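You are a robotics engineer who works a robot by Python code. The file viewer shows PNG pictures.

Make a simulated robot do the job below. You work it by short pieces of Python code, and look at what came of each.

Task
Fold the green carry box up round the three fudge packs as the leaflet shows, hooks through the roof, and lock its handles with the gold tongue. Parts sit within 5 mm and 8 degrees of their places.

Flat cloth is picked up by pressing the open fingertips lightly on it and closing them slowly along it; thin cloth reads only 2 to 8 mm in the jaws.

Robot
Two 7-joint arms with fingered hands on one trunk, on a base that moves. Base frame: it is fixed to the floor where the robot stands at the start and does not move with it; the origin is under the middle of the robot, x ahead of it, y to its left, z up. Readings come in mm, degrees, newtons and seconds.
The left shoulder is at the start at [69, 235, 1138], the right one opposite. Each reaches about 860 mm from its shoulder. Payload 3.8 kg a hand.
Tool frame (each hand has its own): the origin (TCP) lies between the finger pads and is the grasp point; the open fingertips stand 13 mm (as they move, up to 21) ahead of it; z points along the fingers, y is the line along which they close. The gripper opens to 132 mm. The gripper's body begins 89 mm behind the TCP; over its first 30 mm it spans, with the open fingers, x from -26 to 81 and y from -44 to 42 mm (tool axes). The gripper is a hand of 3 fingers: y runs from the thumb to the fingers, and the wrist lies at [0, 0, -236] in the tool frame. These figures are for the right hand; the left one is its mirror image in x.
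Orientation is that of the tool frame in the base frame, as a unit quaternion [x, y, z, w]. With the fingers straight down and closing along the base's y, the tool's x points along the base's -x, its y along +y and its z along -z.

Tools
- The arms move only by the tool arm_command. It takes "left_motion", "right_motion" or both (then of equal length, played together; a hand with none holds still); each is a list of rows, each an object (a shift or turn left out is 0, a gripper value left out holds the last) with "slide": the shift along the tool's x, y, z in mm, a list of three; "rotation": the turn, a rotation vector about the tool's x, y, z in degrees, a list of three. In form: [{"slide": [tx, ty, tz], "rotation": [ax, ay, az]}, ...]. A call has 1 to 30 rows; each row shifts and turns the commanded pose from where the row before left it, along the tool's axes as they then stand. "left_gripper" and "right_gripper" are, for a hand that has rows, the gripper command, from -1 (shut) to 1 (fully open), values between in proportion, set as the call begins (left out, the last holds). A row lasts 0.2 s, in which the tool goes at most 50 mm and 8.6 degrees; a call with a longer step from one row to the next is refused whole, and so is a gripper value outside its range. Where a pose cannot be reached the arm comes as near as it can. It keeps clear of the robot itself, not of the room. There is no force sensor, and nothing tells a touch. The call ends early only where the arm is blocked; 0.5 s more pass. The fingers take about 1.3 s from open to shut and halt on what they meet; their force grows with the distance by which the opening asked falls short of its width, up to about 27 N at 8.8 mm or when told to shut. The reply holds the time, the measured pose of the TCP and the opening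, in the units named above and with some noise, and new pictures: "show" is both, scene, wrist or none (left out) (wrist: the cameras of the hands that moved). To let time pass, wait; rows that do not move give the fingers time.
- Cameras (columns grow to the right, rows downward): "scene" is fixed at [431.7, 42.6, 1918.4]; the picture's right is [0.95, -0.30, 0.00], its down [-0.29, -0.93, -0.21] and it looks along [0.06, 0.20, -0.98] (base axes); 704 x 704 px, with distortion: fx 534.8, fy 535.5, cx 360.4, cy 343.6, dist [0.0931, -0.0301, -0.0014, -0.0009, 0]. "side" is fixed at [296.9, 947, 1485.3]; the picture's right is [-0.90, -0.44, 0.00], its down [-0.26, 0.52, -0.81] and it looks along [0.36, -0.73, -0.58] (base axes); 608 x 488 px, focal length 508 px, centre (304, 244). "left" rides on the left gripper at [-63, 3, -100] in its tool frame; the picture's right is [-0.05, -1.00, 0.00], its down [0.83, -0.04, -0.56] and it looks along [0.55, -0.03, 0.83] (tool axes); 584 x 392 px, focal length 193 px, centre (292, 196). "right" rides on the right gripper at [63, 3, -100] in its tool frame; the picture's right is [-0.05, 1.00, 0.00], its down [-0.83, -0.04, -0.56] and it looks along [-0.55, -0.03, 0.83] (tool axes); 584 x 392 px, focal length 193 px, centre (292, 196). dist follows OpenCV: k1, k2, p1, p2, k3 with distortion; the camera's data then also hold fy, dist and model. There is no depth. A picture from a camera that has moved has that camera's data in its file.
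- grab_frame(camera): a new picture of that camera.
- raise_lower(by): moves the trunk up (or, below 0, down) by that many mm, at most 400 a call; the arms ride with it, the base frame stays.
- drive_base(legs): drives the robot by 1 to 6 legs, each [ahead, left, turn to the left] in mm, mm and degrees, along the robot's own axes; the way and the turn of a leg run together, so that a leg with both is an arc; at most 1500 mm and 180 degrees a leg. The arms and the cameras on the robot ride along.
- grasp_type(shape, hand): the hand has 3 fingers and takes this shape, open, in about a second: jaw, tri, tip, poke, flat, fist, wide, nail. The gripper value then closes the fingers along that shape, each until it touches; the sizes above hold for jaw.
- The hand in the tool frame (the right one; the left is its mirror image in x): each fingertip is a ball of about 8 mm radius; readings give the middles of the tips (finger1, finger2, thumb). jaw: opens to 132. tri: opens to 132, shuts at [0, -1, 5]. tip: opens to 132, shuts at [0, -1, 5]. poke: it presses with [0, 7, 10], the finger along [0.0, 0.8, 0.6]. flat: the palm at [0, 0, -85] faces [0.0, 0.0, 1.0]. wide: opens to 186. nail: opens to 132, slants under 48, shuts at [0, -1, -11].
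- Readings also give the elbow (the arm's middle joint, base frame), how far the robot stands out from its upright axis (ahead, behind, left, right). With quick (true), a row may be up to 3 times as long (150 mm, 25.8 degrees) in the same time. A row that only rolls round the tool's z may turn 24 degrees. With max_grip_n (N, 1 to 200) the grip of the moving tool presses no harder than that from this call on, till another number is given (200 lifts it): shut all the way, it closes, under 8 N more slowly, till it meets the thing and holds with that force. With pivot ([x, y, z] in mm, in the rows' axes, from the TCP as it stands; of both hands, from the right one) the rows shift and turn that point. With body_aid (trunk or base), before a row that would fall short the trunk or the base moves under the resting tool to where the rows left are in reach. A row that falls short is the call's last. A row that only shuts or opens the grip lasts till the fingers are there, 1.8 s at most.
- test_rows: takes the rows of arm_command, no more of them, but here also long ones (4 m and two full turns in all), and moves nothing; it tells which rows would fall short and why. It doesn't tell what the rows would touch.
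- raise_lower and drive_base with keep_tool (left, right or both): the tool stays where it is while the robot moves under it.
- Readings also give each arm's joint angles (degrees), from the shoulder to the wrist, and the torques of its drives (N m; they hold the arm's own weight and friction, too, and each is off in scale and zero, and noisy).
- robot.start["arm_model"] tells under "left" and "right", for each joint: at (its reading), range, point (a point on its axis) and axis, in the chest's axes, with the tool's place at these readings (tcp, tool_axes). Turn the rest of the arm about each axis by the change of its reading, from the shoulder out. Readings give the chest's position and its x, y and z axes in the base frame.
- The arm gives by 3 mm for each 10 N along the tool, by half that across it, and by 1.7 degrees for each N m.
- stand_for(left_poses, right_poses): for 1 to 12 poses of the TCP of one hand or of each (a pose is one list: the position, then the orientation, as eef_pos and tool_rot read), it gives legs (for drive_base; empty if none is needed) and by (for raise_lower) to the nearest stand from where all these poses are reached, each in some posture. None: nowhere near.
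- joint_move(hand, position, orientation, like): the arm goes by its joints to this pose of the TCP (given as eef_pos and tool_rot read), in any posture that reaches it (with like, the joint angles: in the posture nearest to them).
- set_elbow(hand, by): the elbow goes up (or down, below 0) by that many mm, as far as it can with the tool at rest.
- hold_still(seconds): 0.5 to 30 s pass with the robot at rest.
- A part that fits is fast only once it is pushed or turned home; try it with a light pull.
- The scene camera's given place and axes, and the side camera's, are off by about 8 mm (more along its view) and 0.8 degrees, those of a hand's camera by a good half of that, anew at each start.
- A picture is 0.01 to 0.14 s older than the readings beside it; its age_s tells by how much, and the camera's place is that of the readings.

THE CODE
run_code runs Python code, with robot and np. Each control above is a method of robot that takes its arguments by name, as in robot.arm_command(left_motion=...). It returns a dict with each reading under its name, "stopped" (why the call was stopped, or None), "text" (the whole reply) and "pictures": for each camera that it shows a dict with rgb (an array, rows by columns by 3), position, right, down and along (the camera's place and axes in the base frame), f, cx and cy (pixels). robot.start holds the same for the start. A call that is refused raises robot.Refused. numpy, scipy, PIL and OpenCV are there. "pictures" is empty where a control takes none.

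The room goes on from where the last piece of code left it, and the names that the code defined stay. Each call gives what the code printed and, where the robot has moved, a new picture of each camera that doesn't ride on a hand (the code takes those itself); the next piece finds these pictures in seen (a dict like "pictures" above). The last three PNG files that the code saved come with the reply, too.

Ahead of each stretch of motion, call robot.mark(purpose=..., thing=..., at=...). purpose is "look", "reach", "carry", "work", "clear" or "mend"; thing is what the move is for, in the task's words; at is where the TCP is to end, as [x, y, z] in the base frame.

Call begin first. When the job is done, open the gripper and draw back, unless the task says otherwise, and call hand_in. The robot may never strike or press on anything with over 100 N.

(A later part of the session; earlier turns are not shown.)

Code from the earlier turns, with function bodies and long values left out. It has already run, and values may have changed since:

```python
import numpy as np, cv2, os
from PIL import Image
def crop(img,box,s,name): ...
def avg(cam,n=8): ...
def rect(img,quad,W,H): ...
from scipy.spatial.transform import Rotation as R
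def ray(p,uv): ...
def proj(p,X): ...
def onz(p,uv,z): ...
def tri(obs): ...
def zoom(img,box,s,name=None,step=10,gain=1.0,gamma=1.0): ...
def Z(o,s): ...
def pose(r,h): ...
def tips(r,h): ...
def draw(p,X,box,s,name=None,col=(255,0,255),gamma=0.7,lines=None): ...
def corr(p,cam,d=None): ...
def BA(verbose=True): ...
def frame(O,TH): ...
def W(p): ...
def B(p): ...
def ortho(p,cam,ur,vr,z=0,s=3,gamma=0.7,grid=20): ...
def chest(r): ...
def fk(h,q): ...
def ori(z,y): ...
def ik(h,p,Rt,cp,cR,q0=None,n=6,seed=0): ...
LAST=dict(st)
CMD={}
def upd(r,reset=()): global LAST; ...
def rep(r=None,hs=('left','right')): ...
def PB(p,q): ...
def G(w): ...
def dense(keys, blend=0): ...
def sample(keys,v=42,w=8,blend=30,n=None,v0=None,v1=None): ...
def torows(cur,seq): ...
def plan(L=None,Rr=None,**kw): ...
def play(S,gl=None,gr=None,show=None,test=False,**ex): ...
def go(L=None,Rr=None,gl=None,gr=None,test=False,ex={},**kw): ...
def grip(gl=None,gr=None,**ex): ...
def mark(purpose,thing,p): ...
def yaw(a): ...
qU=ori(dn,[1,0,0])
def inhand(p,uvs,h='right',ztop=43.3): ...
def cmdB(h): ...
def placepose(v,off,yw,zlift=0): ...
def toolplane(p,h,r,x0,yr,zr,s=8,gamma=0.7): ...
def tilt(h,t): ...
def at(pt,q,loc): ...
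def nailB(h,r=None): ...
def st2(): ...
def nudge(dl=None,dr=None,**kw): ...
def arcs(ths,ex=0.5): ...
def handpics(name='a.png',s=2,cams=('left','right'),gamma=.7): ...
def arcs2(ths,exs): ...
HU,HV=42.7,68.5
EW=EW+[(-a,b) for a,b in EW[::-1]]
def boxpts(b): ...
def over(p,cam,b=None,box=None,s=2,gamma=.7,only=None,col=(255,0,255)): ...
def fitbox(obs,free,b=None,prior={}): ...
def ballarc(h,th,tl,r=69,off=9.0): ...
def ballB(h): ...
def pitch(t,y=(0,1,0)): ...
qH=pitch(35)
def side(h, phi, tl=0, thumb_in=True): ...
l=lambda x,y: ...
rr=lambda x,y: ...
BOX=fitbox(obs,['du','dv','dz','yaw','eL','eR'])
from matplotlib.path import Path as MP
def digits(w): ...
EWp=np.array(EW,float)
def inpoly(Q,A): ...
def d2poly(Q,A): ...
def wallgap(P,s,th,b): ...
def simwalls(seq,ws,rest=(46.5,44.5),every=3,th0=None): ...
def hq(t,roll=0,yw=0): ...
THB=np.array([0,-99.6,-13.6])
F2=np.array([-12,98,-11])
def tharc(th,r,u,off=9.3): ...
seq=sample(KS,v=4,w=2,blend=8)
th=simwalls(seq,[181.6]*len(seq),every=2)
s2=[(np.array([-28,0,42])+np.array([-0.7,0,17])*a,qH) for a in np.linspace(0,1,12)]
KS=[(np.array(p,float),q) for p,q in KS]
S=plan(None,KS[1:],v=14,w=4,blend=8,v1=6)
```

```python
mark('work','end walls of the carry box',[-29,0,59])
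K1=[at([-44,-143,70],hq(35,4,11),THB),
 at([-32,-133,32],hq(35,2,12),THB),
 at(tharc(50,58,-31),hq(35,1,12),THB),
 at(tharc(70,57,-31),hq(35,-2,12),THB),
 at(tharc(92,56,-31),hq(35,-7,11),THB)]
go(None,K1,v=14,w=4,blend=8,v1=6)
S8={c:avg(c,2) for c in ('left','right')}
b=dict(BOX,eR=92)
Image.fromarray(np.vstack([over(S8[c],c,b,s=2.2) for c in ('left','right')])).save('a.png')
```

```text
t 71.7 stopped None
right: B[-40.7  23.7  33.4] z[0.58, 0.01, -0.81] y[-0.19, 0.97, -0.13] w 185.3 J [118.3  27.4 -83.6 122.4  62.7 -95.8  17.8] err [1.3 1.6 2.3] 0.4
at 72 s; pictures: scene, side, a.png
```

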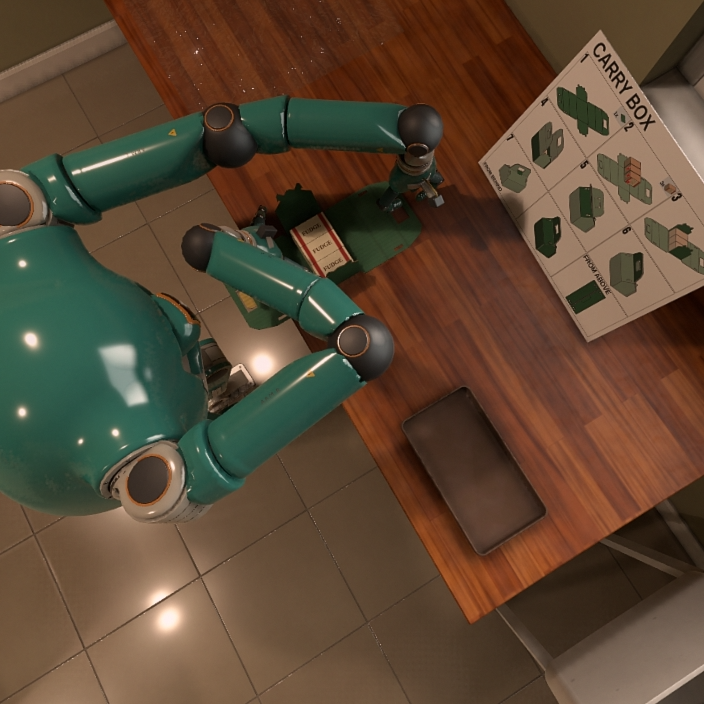

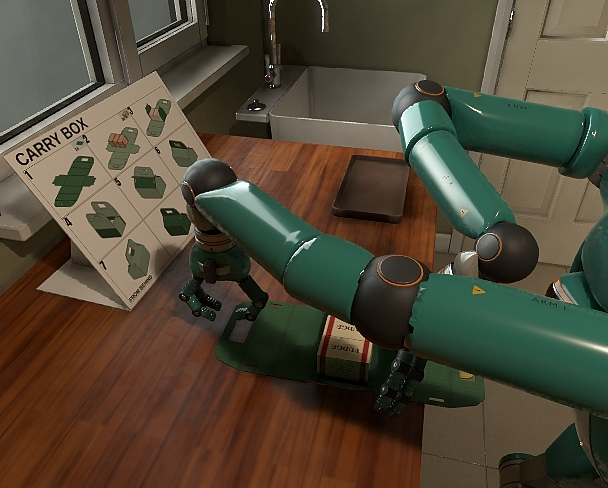

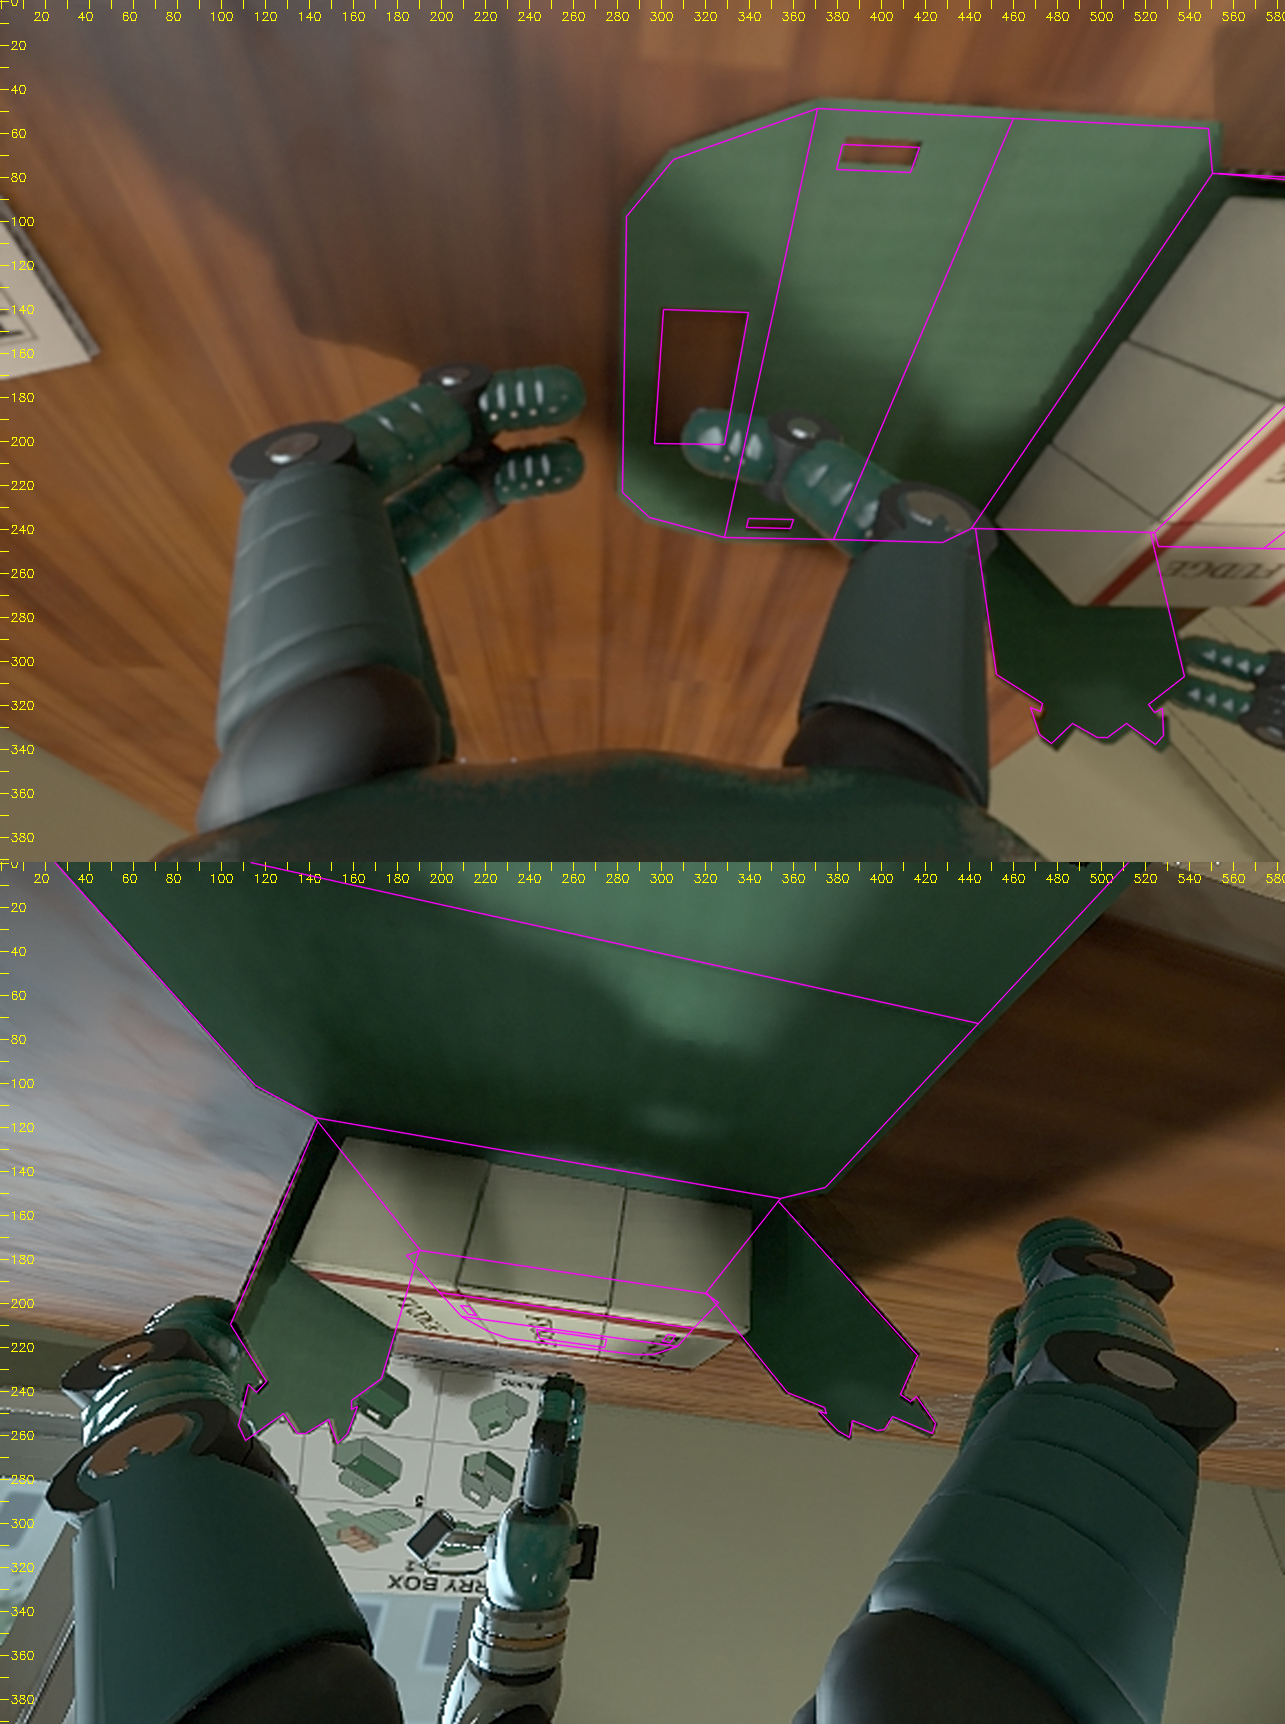

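```python
WMAX={'left':132,'right':186}
def play(S,gl=None,gr=None,show=None,test=False,**ex):
    n=len(next(iter(S.values())))
    if test:
        r=robot.test_rows(**{h+'_motion':torows(CMD[h],s[:30]) for h,s in S.items()}); print(n,'rows;',r['text']); return r
    nch=-(-n//30); sz=-(-n//nch)
    for i in range(0,n,sz):
        a={h+'_motion':torows(CMD[h],s[i:i+sz]) for h,s in S.items()}
        for h,g in (('left',gl),('right',gr)):
            if g is not None: a[h+'_gripper']=float(np.clip(g/(186 if LAST[h+'_shape']=='wide' else 132)*2-1,-1,1))
        r=upd(robot.arm_command(**a,**ex))
        for h,s in S.items(): CMD[h]=s[i:i+sz][-1]
        if r['stopped']:
            print('STOPPED',r['text']); 
            for h in S: CMD[h]=pose(r,h)
            break
    return r
K2=[at(tharc(92,54,-32),hq(35,-8,4),THB),at(tharc(80,56,-31),hq(35,-3,2.5),THB),(np.array([-29,-1,44.]),qH)]
go(None,K2,v=8,w=2.5,blend=5)
go(None,[(np.array([-29.5,-0.5,57.]),qH)],gr=146,v=5)
print(LAST['right_fingertips'])
S8={c:avg(c,2) for c in ('left','right')}
b=dict(BOX,eR=88,eL=88)
Image.fromarray(np.vstack([over(S8[c],c,b,s=2.2) for c in ('left','right')])).save('a.png')
```

```text
t 73.5 stopped None
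right: B[-27.7   1.1  44.9] z[0.57, 0.0, -0.82] y[-0.0, 1.0, -0.0] w 184.7 J [116.1  32.5 -80.4 124.   63.2 -96.7  26.1] err [1.3 2.1 0.9] 0.2
t 74.5 stopped None
right: B[-28.1   0.6  57.8] z[0.57, 0.0, -0.82] y[-0.0, 1.0, -0.0] w 163.1 J [117.2  32.9 -79.  124.   65.1 -97.4  25.6] err [1.4 1.1 0.8] 0.1
[[12.8, 86.4, -2.8], [-12.3, 92.5, -5.5], [0.5, -80.1, 0.5]]
at 75 s; pictures: scene, side, a.png
```

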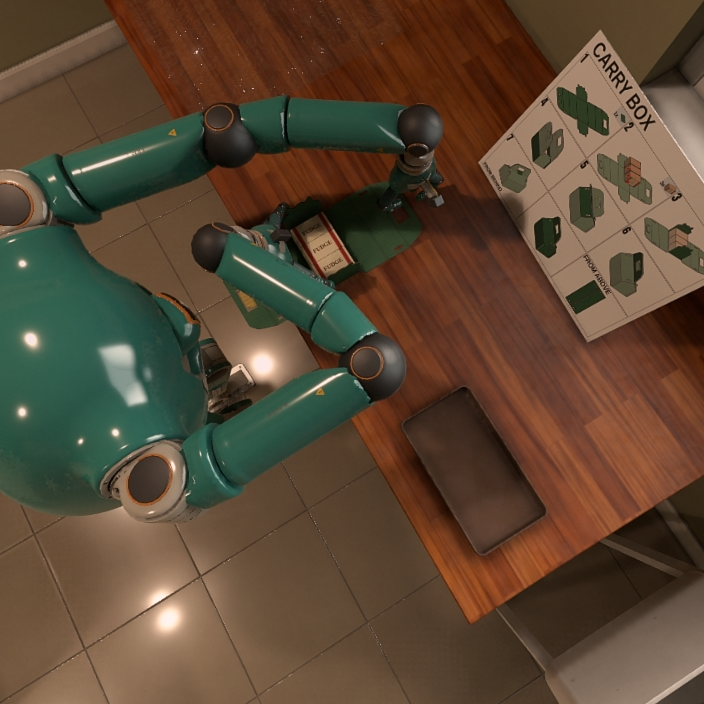

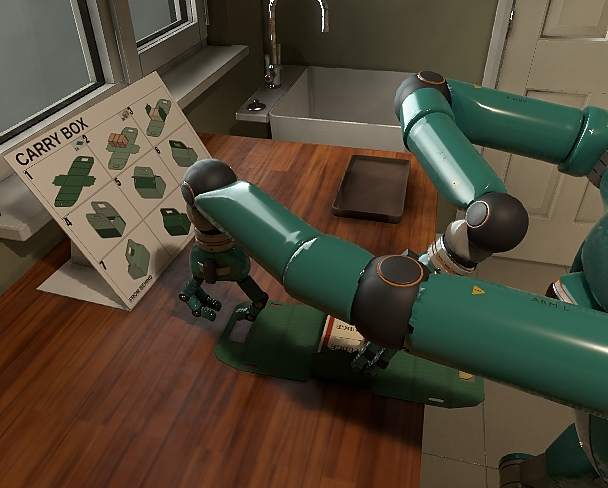

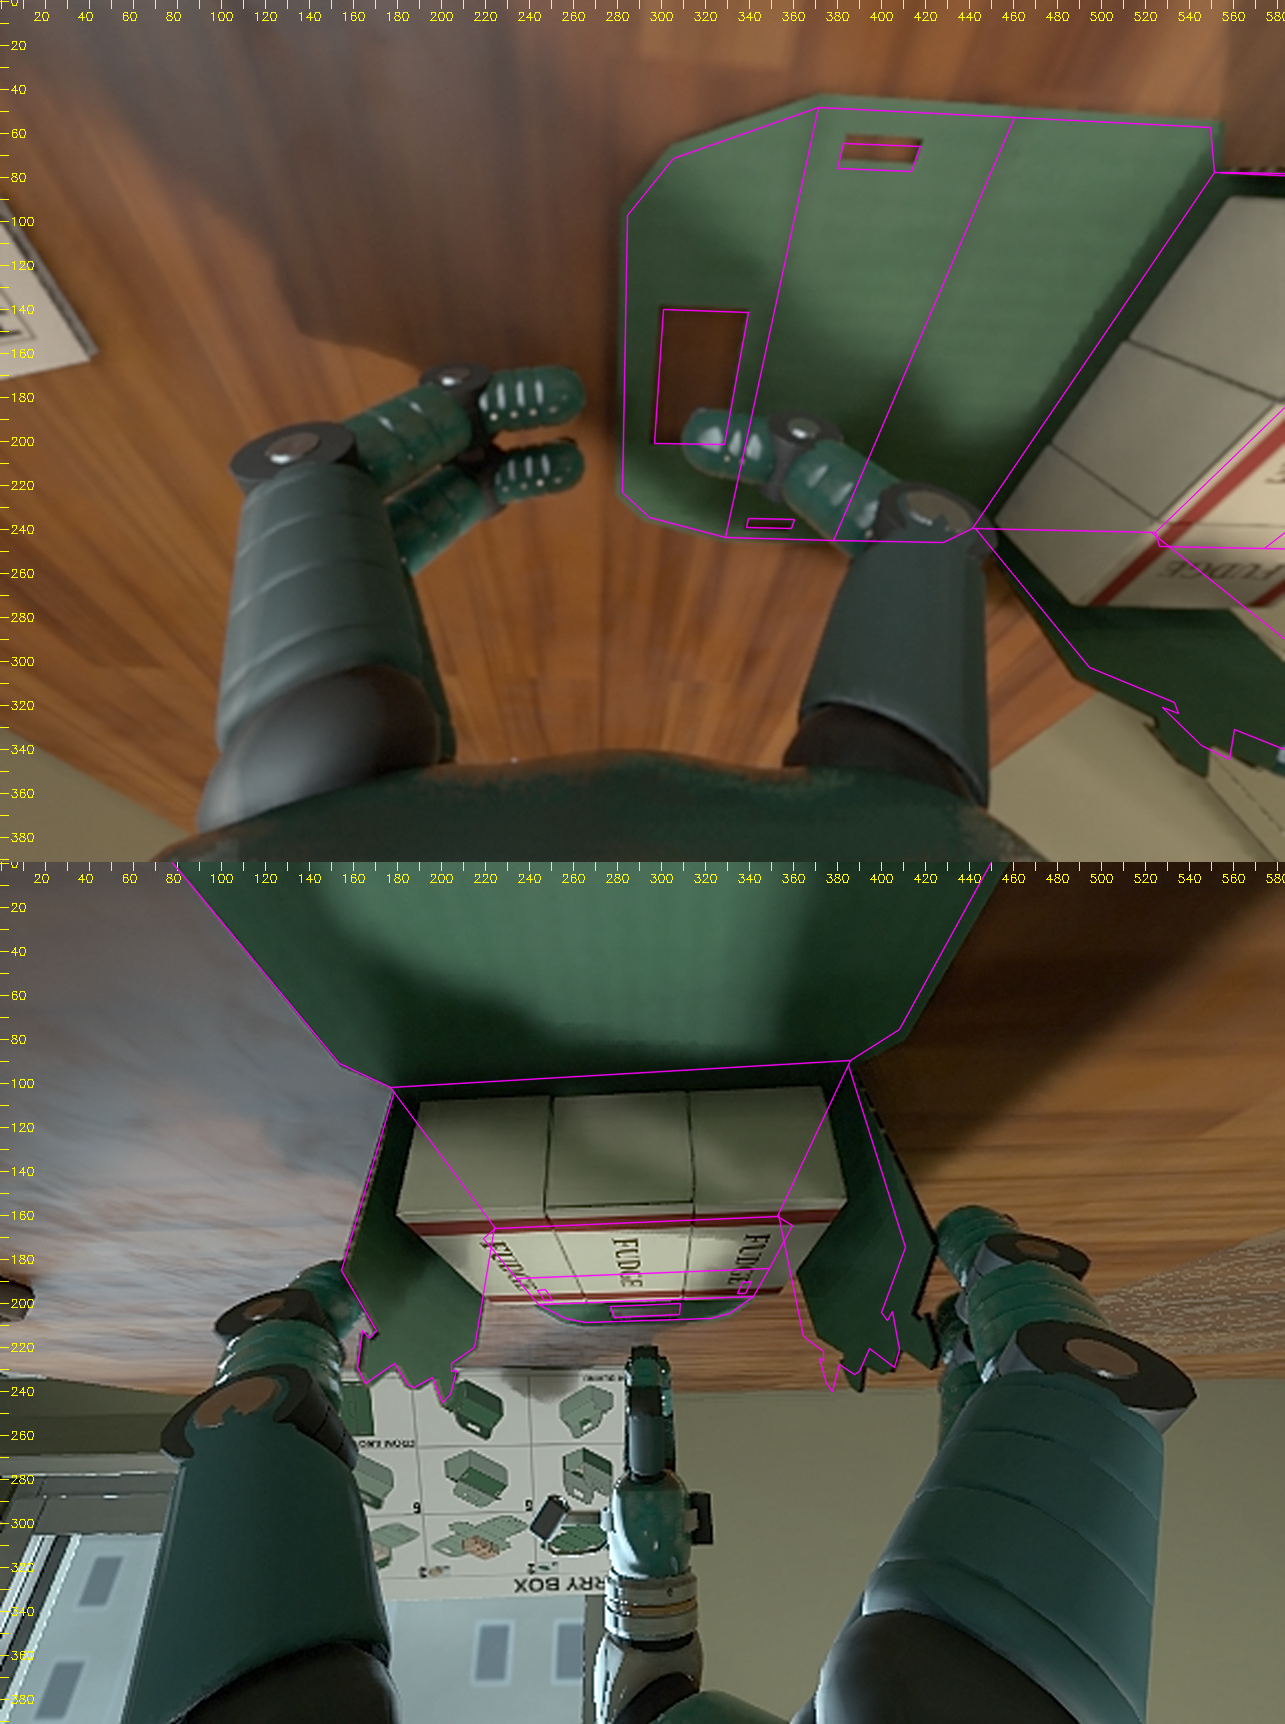

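```python
mark('reach','far handle of the carry box',[194,3,-6])
cL_,qL_=cmdB('left')
nudge([-1.2,1.5,-22],[0,0,0],gr=110,v=5,v1=2,ex=dict(max_grip_n=8))
print(LAST['right_fingertips'],LAST['left_fingertips'],LAST['left_joint torques'])
S8={c:avg(c,2) for c in ('left','right')}
b=dict(BOX,eR=96,eL=96)
Image.fromarray(np.vstack([over(S8[c],c,b,s=2.2) for c in ('left','right')])).save('a.png')
```

```text
t 76.2 stopped None
left: B[191.8   1.6  -1.7] z[0.0, 0.0, -1.0] y[1.0, -0.0, 0.0] w 25.4 J [ 109.1   21.2  -70.2   36.7  -93.6   91.6 -141.4] err [-0.5  0.1 -1.7] 0.2
right: B[-28.3   0.1  57.8] z[0.57, 0.0, -0.82] y[-0.0, 1.0, -0.0] w 127.6 J [117.2  32.9 -79.  124.1  65.1 -97.5  25.6] err [1.2 0.6 0.8] 0.1
[[11.7, 72.4, 4.8], [-12.5, 76.6, 3.5], [-0.1, -66.0, 7.2]] [[-12.6, 21.2, -11.6], [11.3, 20.8, -10.9], [0.1, -22.1, -12.3]] [20.94, 6.17, 3.97, 0.37, -0.11, -0.03, 0.07]
at 76 s; pictures: scene, side, a.png
```

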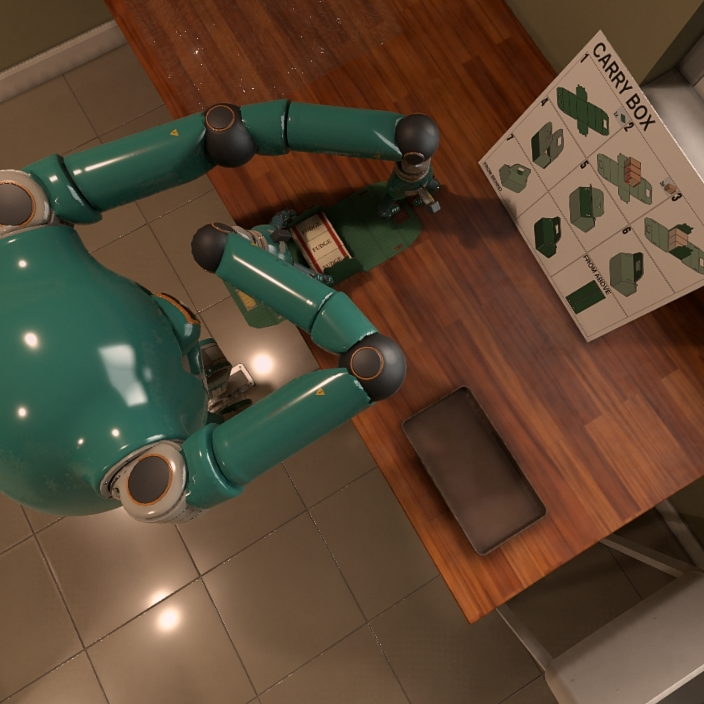

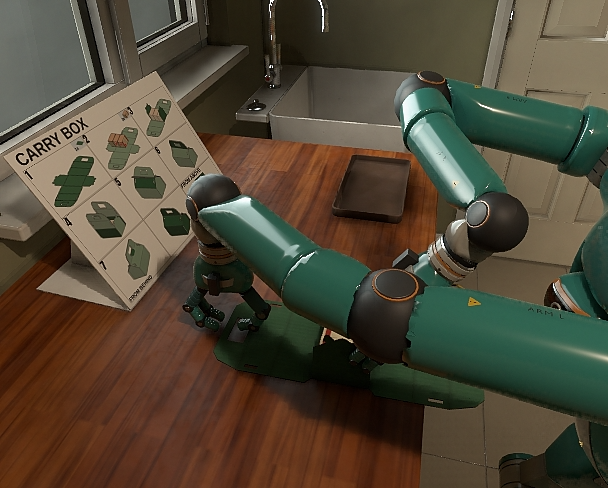

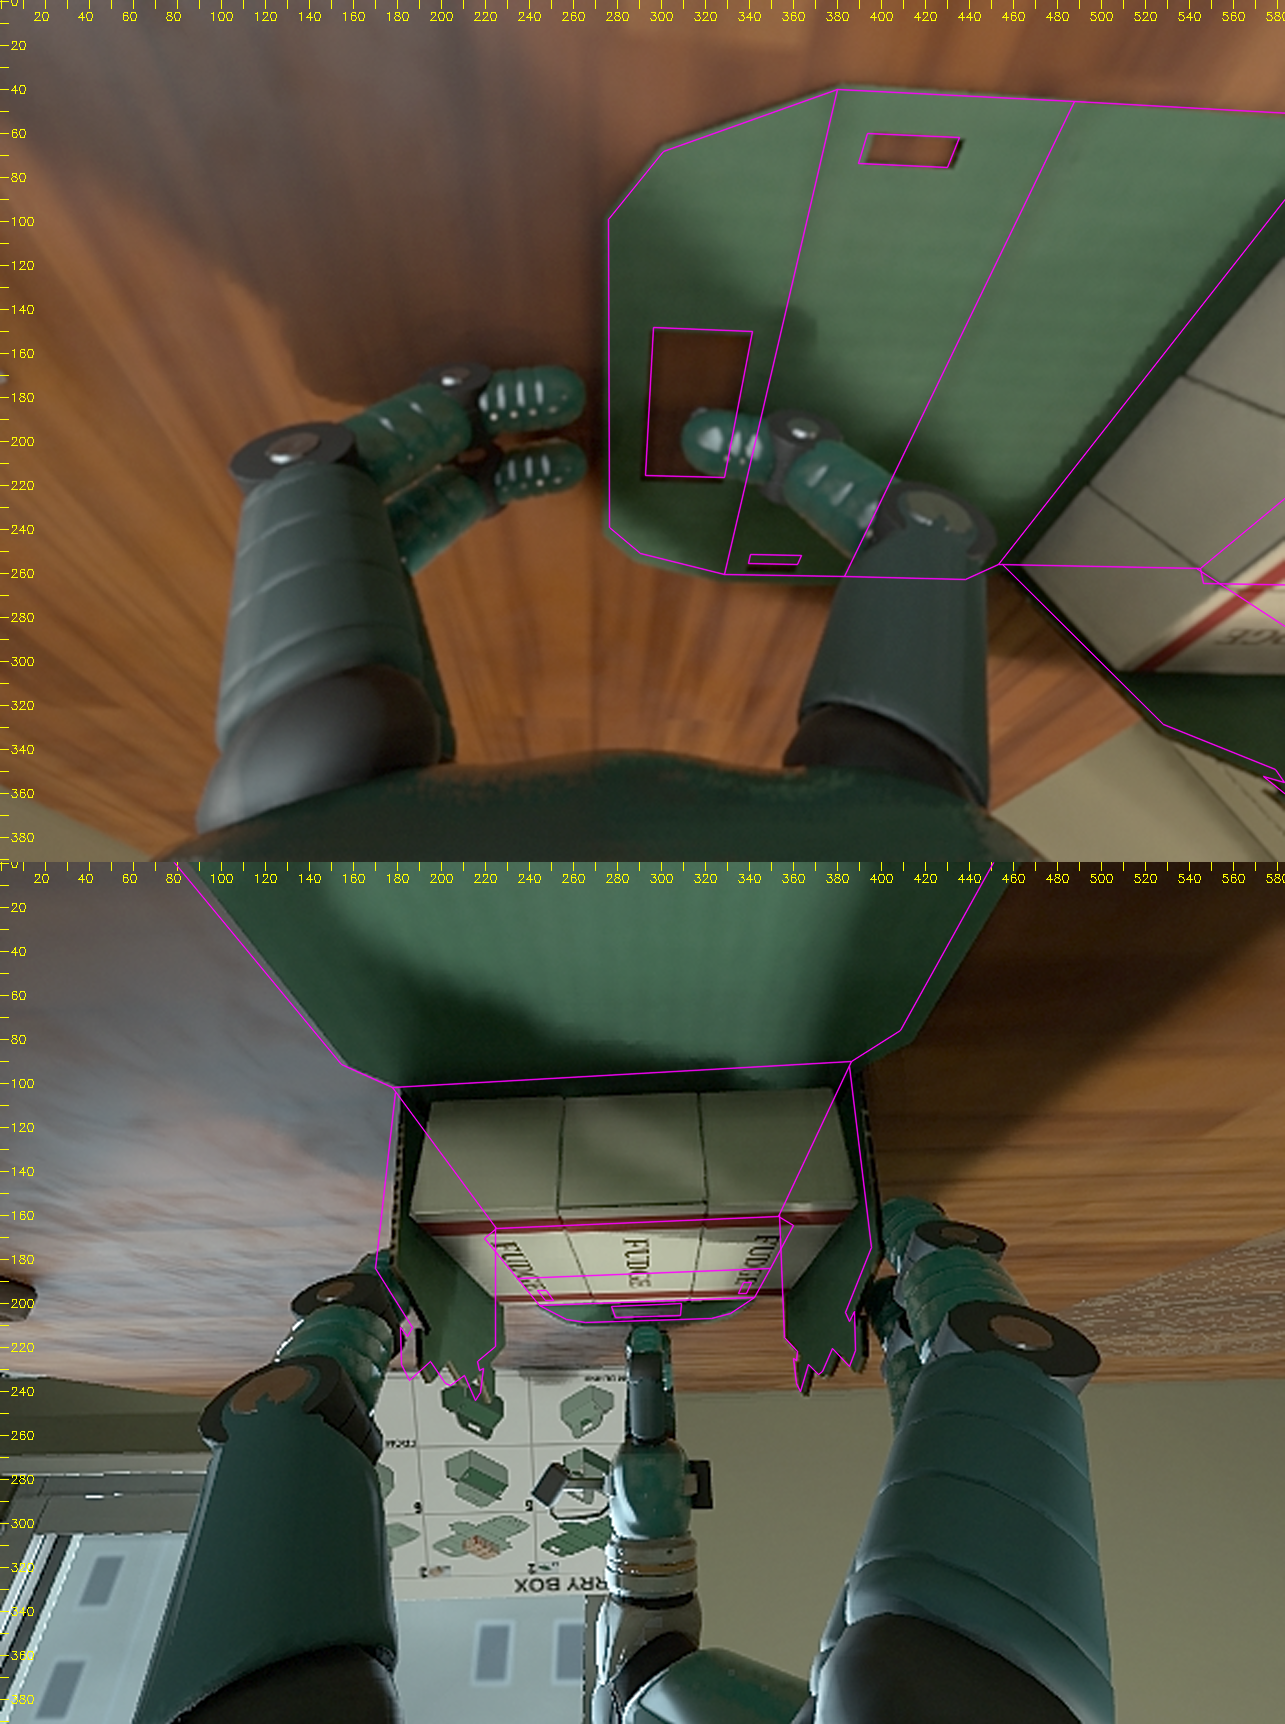

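```python
nudge([1,1.5,-4],None,v=1.5); print(LAST['left_fingertips'],LAST['left_joint torques'])
print(LAST['right_fingertips'])
p=avg('left',2); zoom(p['rgb'],(170,110,400,260),5,'a.png',gamma=.6)
```

```text
t 77.1 stopped None
left: B[192.9   3.9  -2. ] z[0.0, 0.0, -1.0] y[1.0, -0.0, 0.0] w 25.4 J [ 108.9   21.6  -70.2   37.3  -93.6   91.5 -141.3] err [-0.4  0.9  2. ] 0.3
[[-12.6, 21.2, -11.6], [11.3, 20.8, -10.9], [0.1, -22.1, -12.3]] [20.52, 5.59, 3.82, 0.21, -0.11, -0.13, 0.1]
[[12.4, 72.6, 4.7], [-11.8, 71.6, 5.8], [0.4, -65.1, 5.5]]
at 77 s; pictures: scene, side, a.png
```

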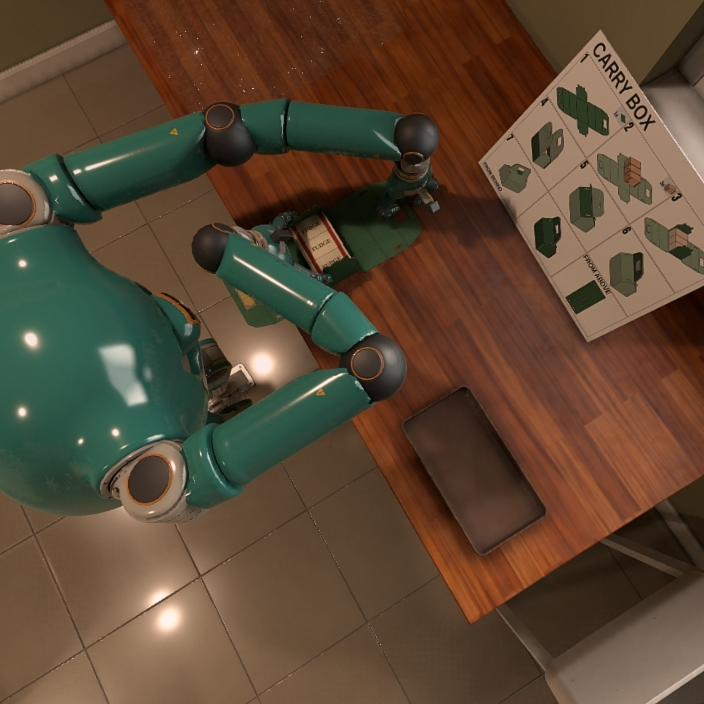

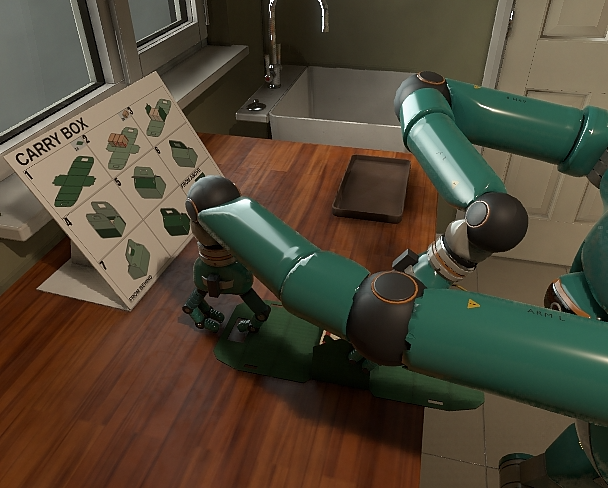

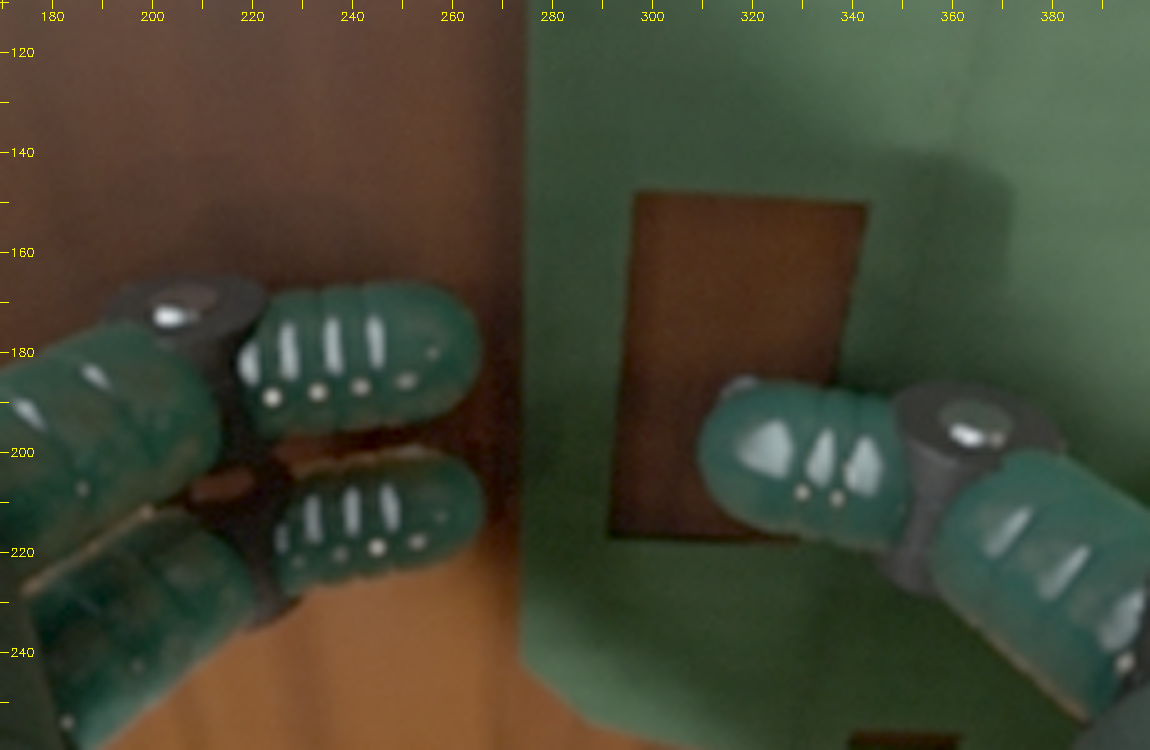

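```python
nudge([1.5,0,-4],None,v=1.5); print(LAST['left_fingertips'],LAST['left_joint torques'])
p=avg('left',2); zoom(p['rgb'],(170,110,400,260),5,'a.png',gamma=.6)
```

```text
t 77.9 stopped None
left: B[193.1   1.1  -6.1] z[0.0, 0.0, -1.0] y[1.0, -0.0, 0.0] w 25.4 J [ 108.7   20.8  -70.4   36.   -93.8   91.  -141.9] err [-1.7 -1.9  1.9] 0.2
[[-12.6, 21.2, -11.6], [11.3, 20.8, -10.9], [0.1, -22.1, -12.3]] [19.8, 5.74, 3.56, 0.32, -0.08, -0.14, 0.12]
at 78 s; pictures: scene, side, a.png
```

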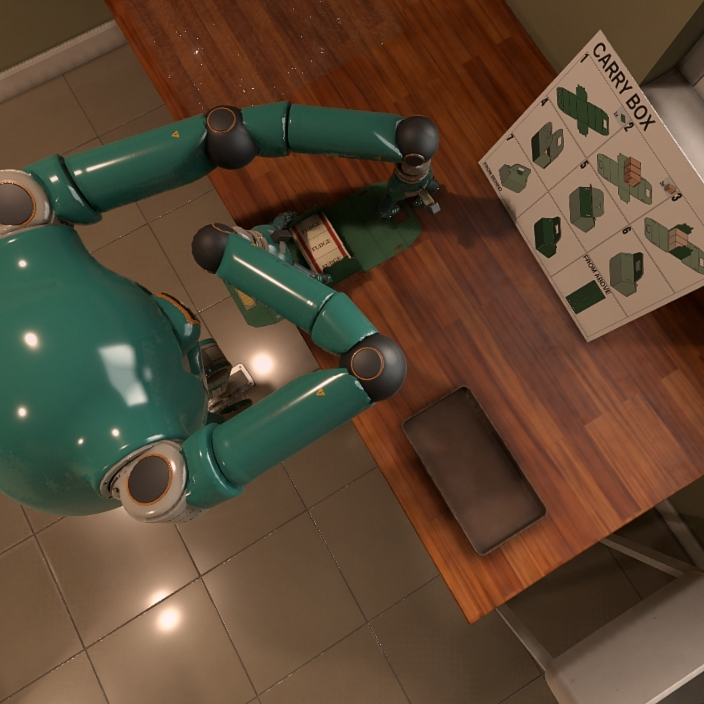

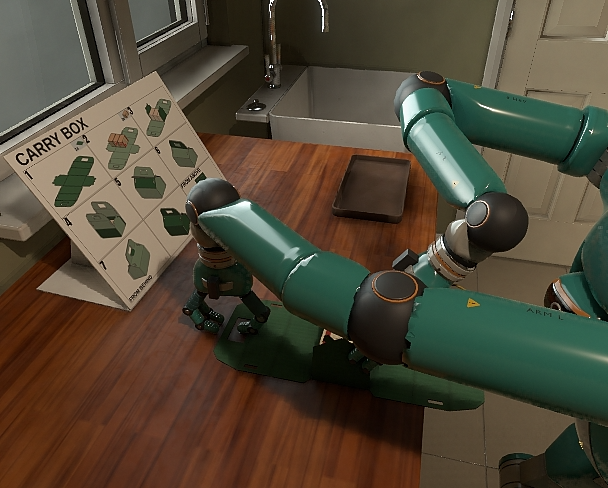

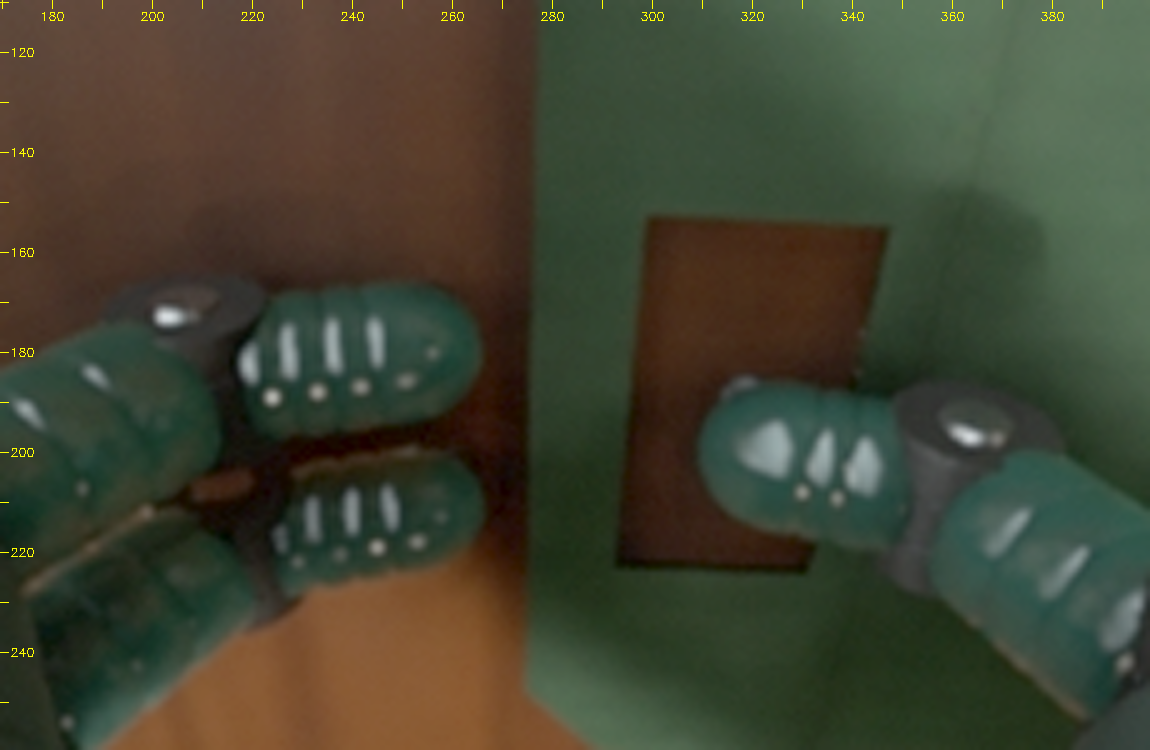

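```python
nudge([0.5,0.5,-2.5],None,v=1.3); print(LAST['left_fingertips'],LAST['left_joint torques'])
p=avg('left',2); zoom(p['rgb'],(170,110,400,260),5,'a.png',gamma=.6)
```

```text
t 78.4 stopped None
left: B[194.3   2.1  -7.5] z[0.0, 0.0, -1.0] y[1.0, -0.0, 0.0] w 25.6 J [ 108.6   20.8  -70.4   35.7  -93.8   90.9 -142.1] err [-1.  -1.4  3. ] 0.2
[[-12.6, 21.2, -11.6], [11.3, 20.8, -10.9], [0.1, -22.1, -12.3]] [18.14, 5.18, 2.99, -0.58, -0.34, -0.12, 0.05]
at 78 s; pictures: scene, side, a.png
```

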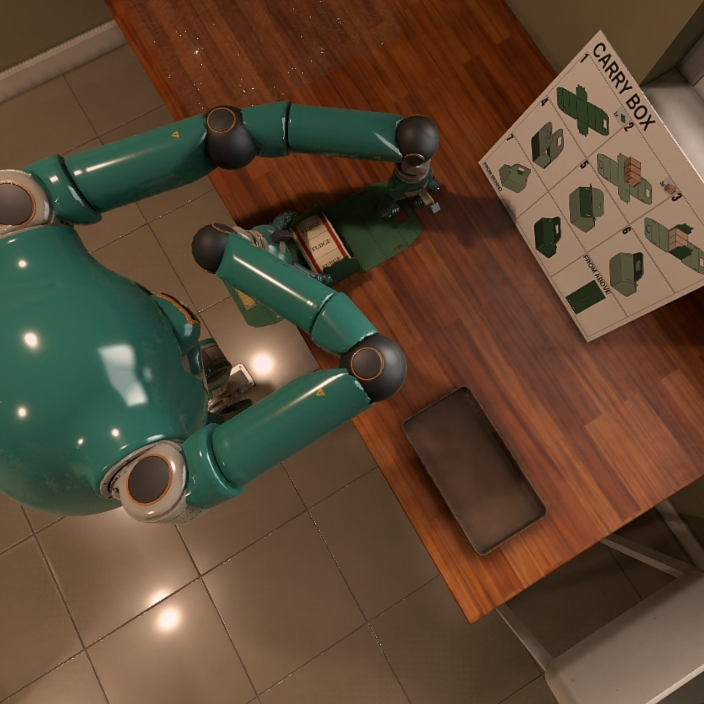

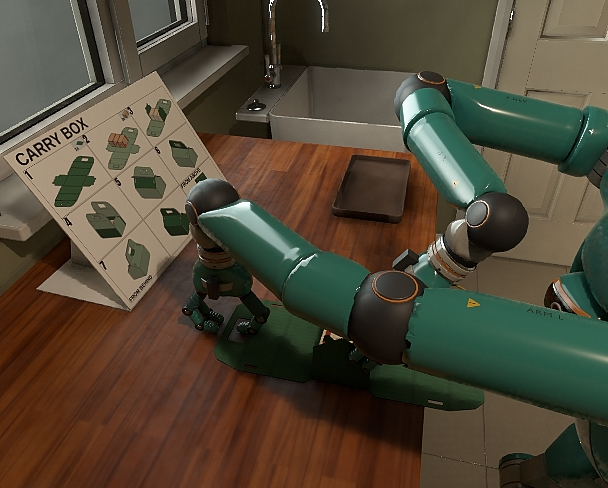

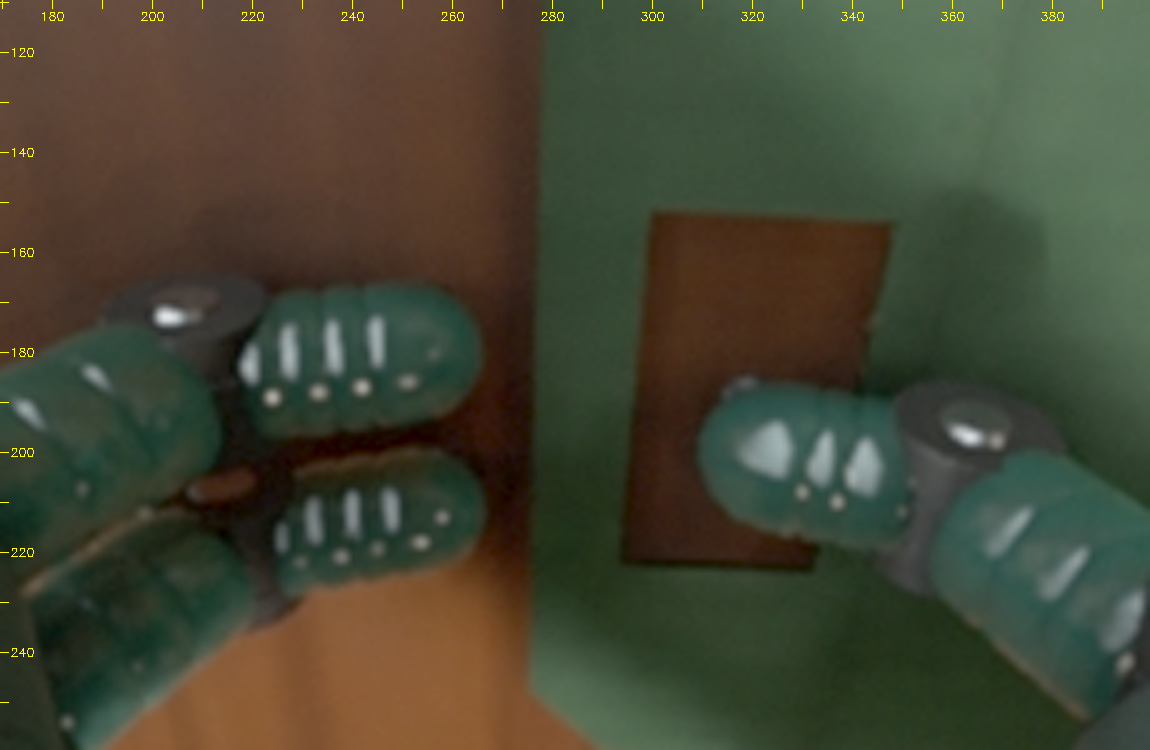

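```python
c0,q0=cmdB('left')
q1=R.from_euler('y',-1.2,degrees=True)*q0   # thumb a hair lower
print(q1.apply([0,1,0]))
go([(c0+[0,0,-0.7],q1)],None,gl=0,n=1,ex=dict(max_grip_n=10))
grip(gl=0)
print(LAST['left_fingertips'],LAST['left_joint torques'])
p=avg('left',2); zoom(p['rgb'],(170,110,400,260),5,'a.png',gamma=.6)
```

```text
[1. 0. 0.]
t 79.1 stopped None
left: B[194.1   3.2  -8.2] z[0.02, -0.0, -1.0] y[1.0, -0.0, 0.02] w 15.9 J [ 108.1   22.2  -70.5   39.   -94.2   89.9 -140.4] err [-1.2 -0.3  3. ] 0.1
t 79.8 stopped None
left: B[194.6   3.2  -7.9] z[0.02, -0.0, -1.0] y[1.0, -0.0, 0.02] w 7.2 J [ 108.2   22.2  -70.5   39.1  -94.3   89.8 -140.4] err [-0.7 -0.3  3.3] 0.2
[[-11.5, 10.6, -10.9], [11.4, 11.7, -10.7], [-0.6, -12.1, -12.2]] [17.12, 4.1, 3.04, -0.05, -0.02, 0.32, 0.03]
at 80 s; pictures: scene, side, a.png
```

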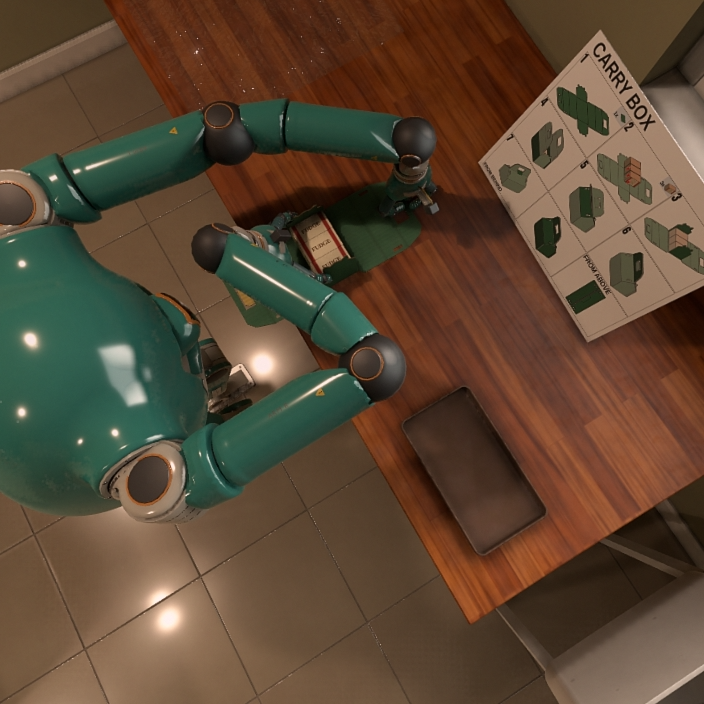

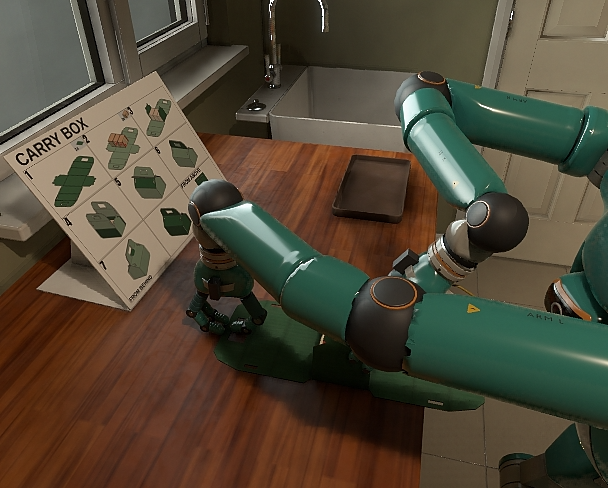

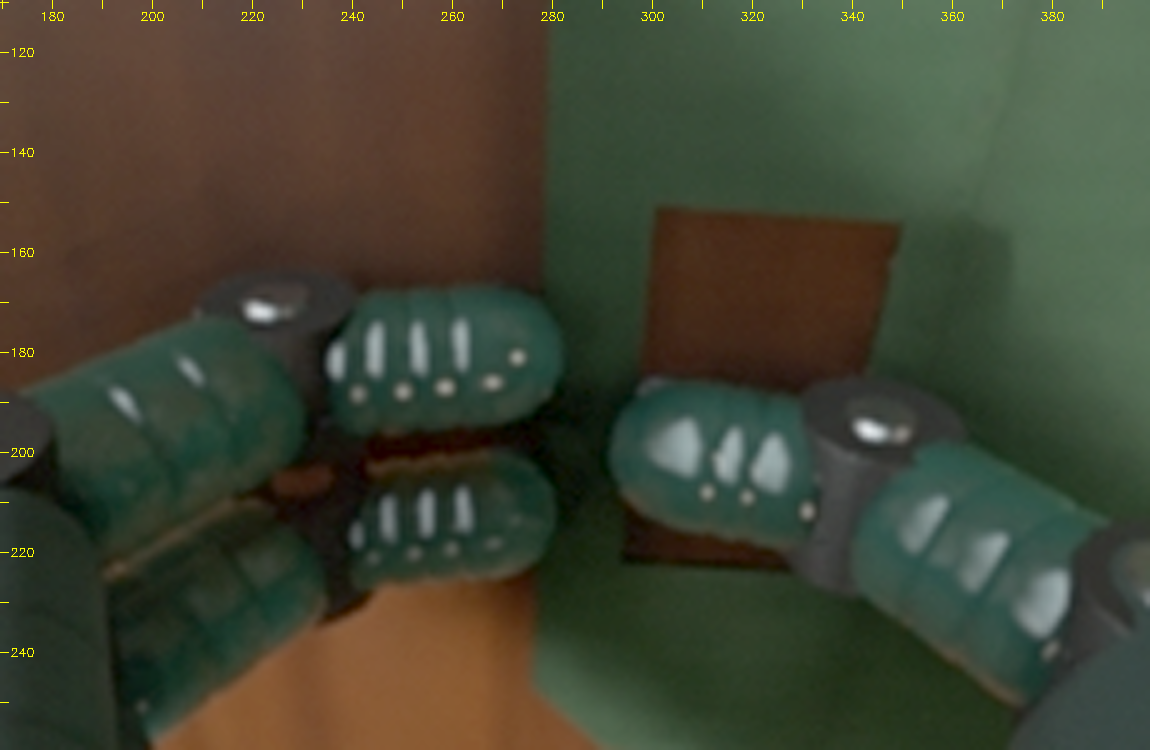

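```python
def chain(a,r,phi,Lh=41.0,s=1):
    d=lambda x:np.array([np.cos(np.radians(x)),np.sin(np.radians(x))])
    H0=np.array([HU,0.]);H1=H0+60.3*d(a);H2=H1+50*d(a+r);P=H2+Lh*d(phi); return H0,H1,H2,P
def wrench(a,r,phi,Lh=41.,rest=(0,0,0)):
    H=chain(a,r,phi,Lh); P=H[3]; M=np.array([a,r,phi-a-r])-np.array(rest)
    A=np.array([[-(P-h)[1],(P-h)[0],1] for h in H[:3]]); return np.linalg.lstsq(A,M,rcond=None)[0]
for a,phi in [(5,7),(10,14),(20,25),(30,32),(40,36),(50,38),(60,38),(70,37),(80,35),(86,34)]:
    rs=np.arange(0.25,40,.25); Ws=np.array([wrench(a,r,phi) for r in rs]); c=np.abs(Ws[:,2])/12+np.hypot(Ws[:,0],Ws[:,1]); i=c.argmin()
    print(a,phi,'r',rs[i],'F/k',Ws[i,:2].round(2),'tau/k',Ws[i,2].round(),'P',chain(a,rs[i],phi)[3])
```

```text
5 7 r 2.25 F/k [-0.1  0. ] tau/k -2.0 P [193.1  16.6]
10 14 r 4.25 F/k [0.1 0.1] tau/k -4.0 P [190.3  32.7]
20 25 r 7.5 F/k [-0.   0.2] tau/k -11.0 P [180.9  61. ]
30 32 r 9.25 F/k [-0.1  0.3] tau/k -21.0 P [168.4  83.5]
40 36 r 10.5 F/k [-0.4  0.3] tau/k -34.0 P [153.9 101.4]
50 38 r 12.25 F/k [-0.8 -0. ] tau/k -45.0 P [137.  115.7]
60 38 r 21.5 F/k [-1.5 -1.4] tau/k -38.0 P [112.5 126.9]
70 37 r 33.75 F/k [-1.5 -2.4] tau/k -27.0 P [ 84.2 129.9]
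80 35 r 39.75 F/k [-1.2 -2.9] tau/k -14.0 P [ 61.9 126.3]
86 34 r 39.75 F/k [-1.  -3.1] tau/k -8.0 P [ 51.7 123.7]
at 80 s; pictures: none, as the robot has not moved
```

```python
P0=chain(0,0,0)[3]; T0=np.array([195,3.4,-8.5])
def barpose(a,r,phi):
    P=chain(a,r,phi)[3]-P0
    return PB(T0+[P[0],0.008*P[0],P[1]],R.from_euler('y',-phi,degrees=True)*qU)
mark('work','far side wall of the carry box',[70,2,125])
play({'left':[barpose(*k) for k in [(0,0,1.2),(1,.3,2),(3,1,4.5),(6,2,8),(10,4,12.5),(15,5.5,18),(20,7,24)]]}); rep(); print(LAST['left_fingertips'],LAST['left_joint torques'],LAST['right_fingertips'])
S8={c:avg(c,2) for c in ('left','right')}
BOX.update(eR=98,eL=97,dv=3,wF=20,rF=7,hF=-4)
Image.fromarray(np.vstack([over(S8[c],c,s=2.2) for c in ('left','right')])).save('a.png')
```

```text
t 81.6 stopped None
left: B[183.7   3.8  51.4] z[0.41, 0.0, -0.91] y[0.91, -0.0, 0.41] w 5.7 J [ 108.8   39.2  -72.7   81.2 -108.6   82.3 -113.3] err [ 1.3  0.5 -0.1] 0.3
right: B[-28.5   0.7  55.6] z[0.57, 0.0, -0.82] y[-0.0, 1.0, 0.0] w 124.0 J [117.1  32.9 -78.9 124.2  65.1 -97.4  25.8] err [ 1.   1.2 -1.4] 0.2
[[-11.7, 10.0, -10.5], [11.9, 10.1, -10.6], [0.6, -13.2, -12.1]] [18.32, 3.71, 6.34, 0.31, 0.49, -0.03, 0.08] [[12.5, 73.5, 5.0], [-12.3, 71.9, 5.7], [0.4, -65.1, 5.5]]
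at 82 s; pictures: scene, side, a.png
```

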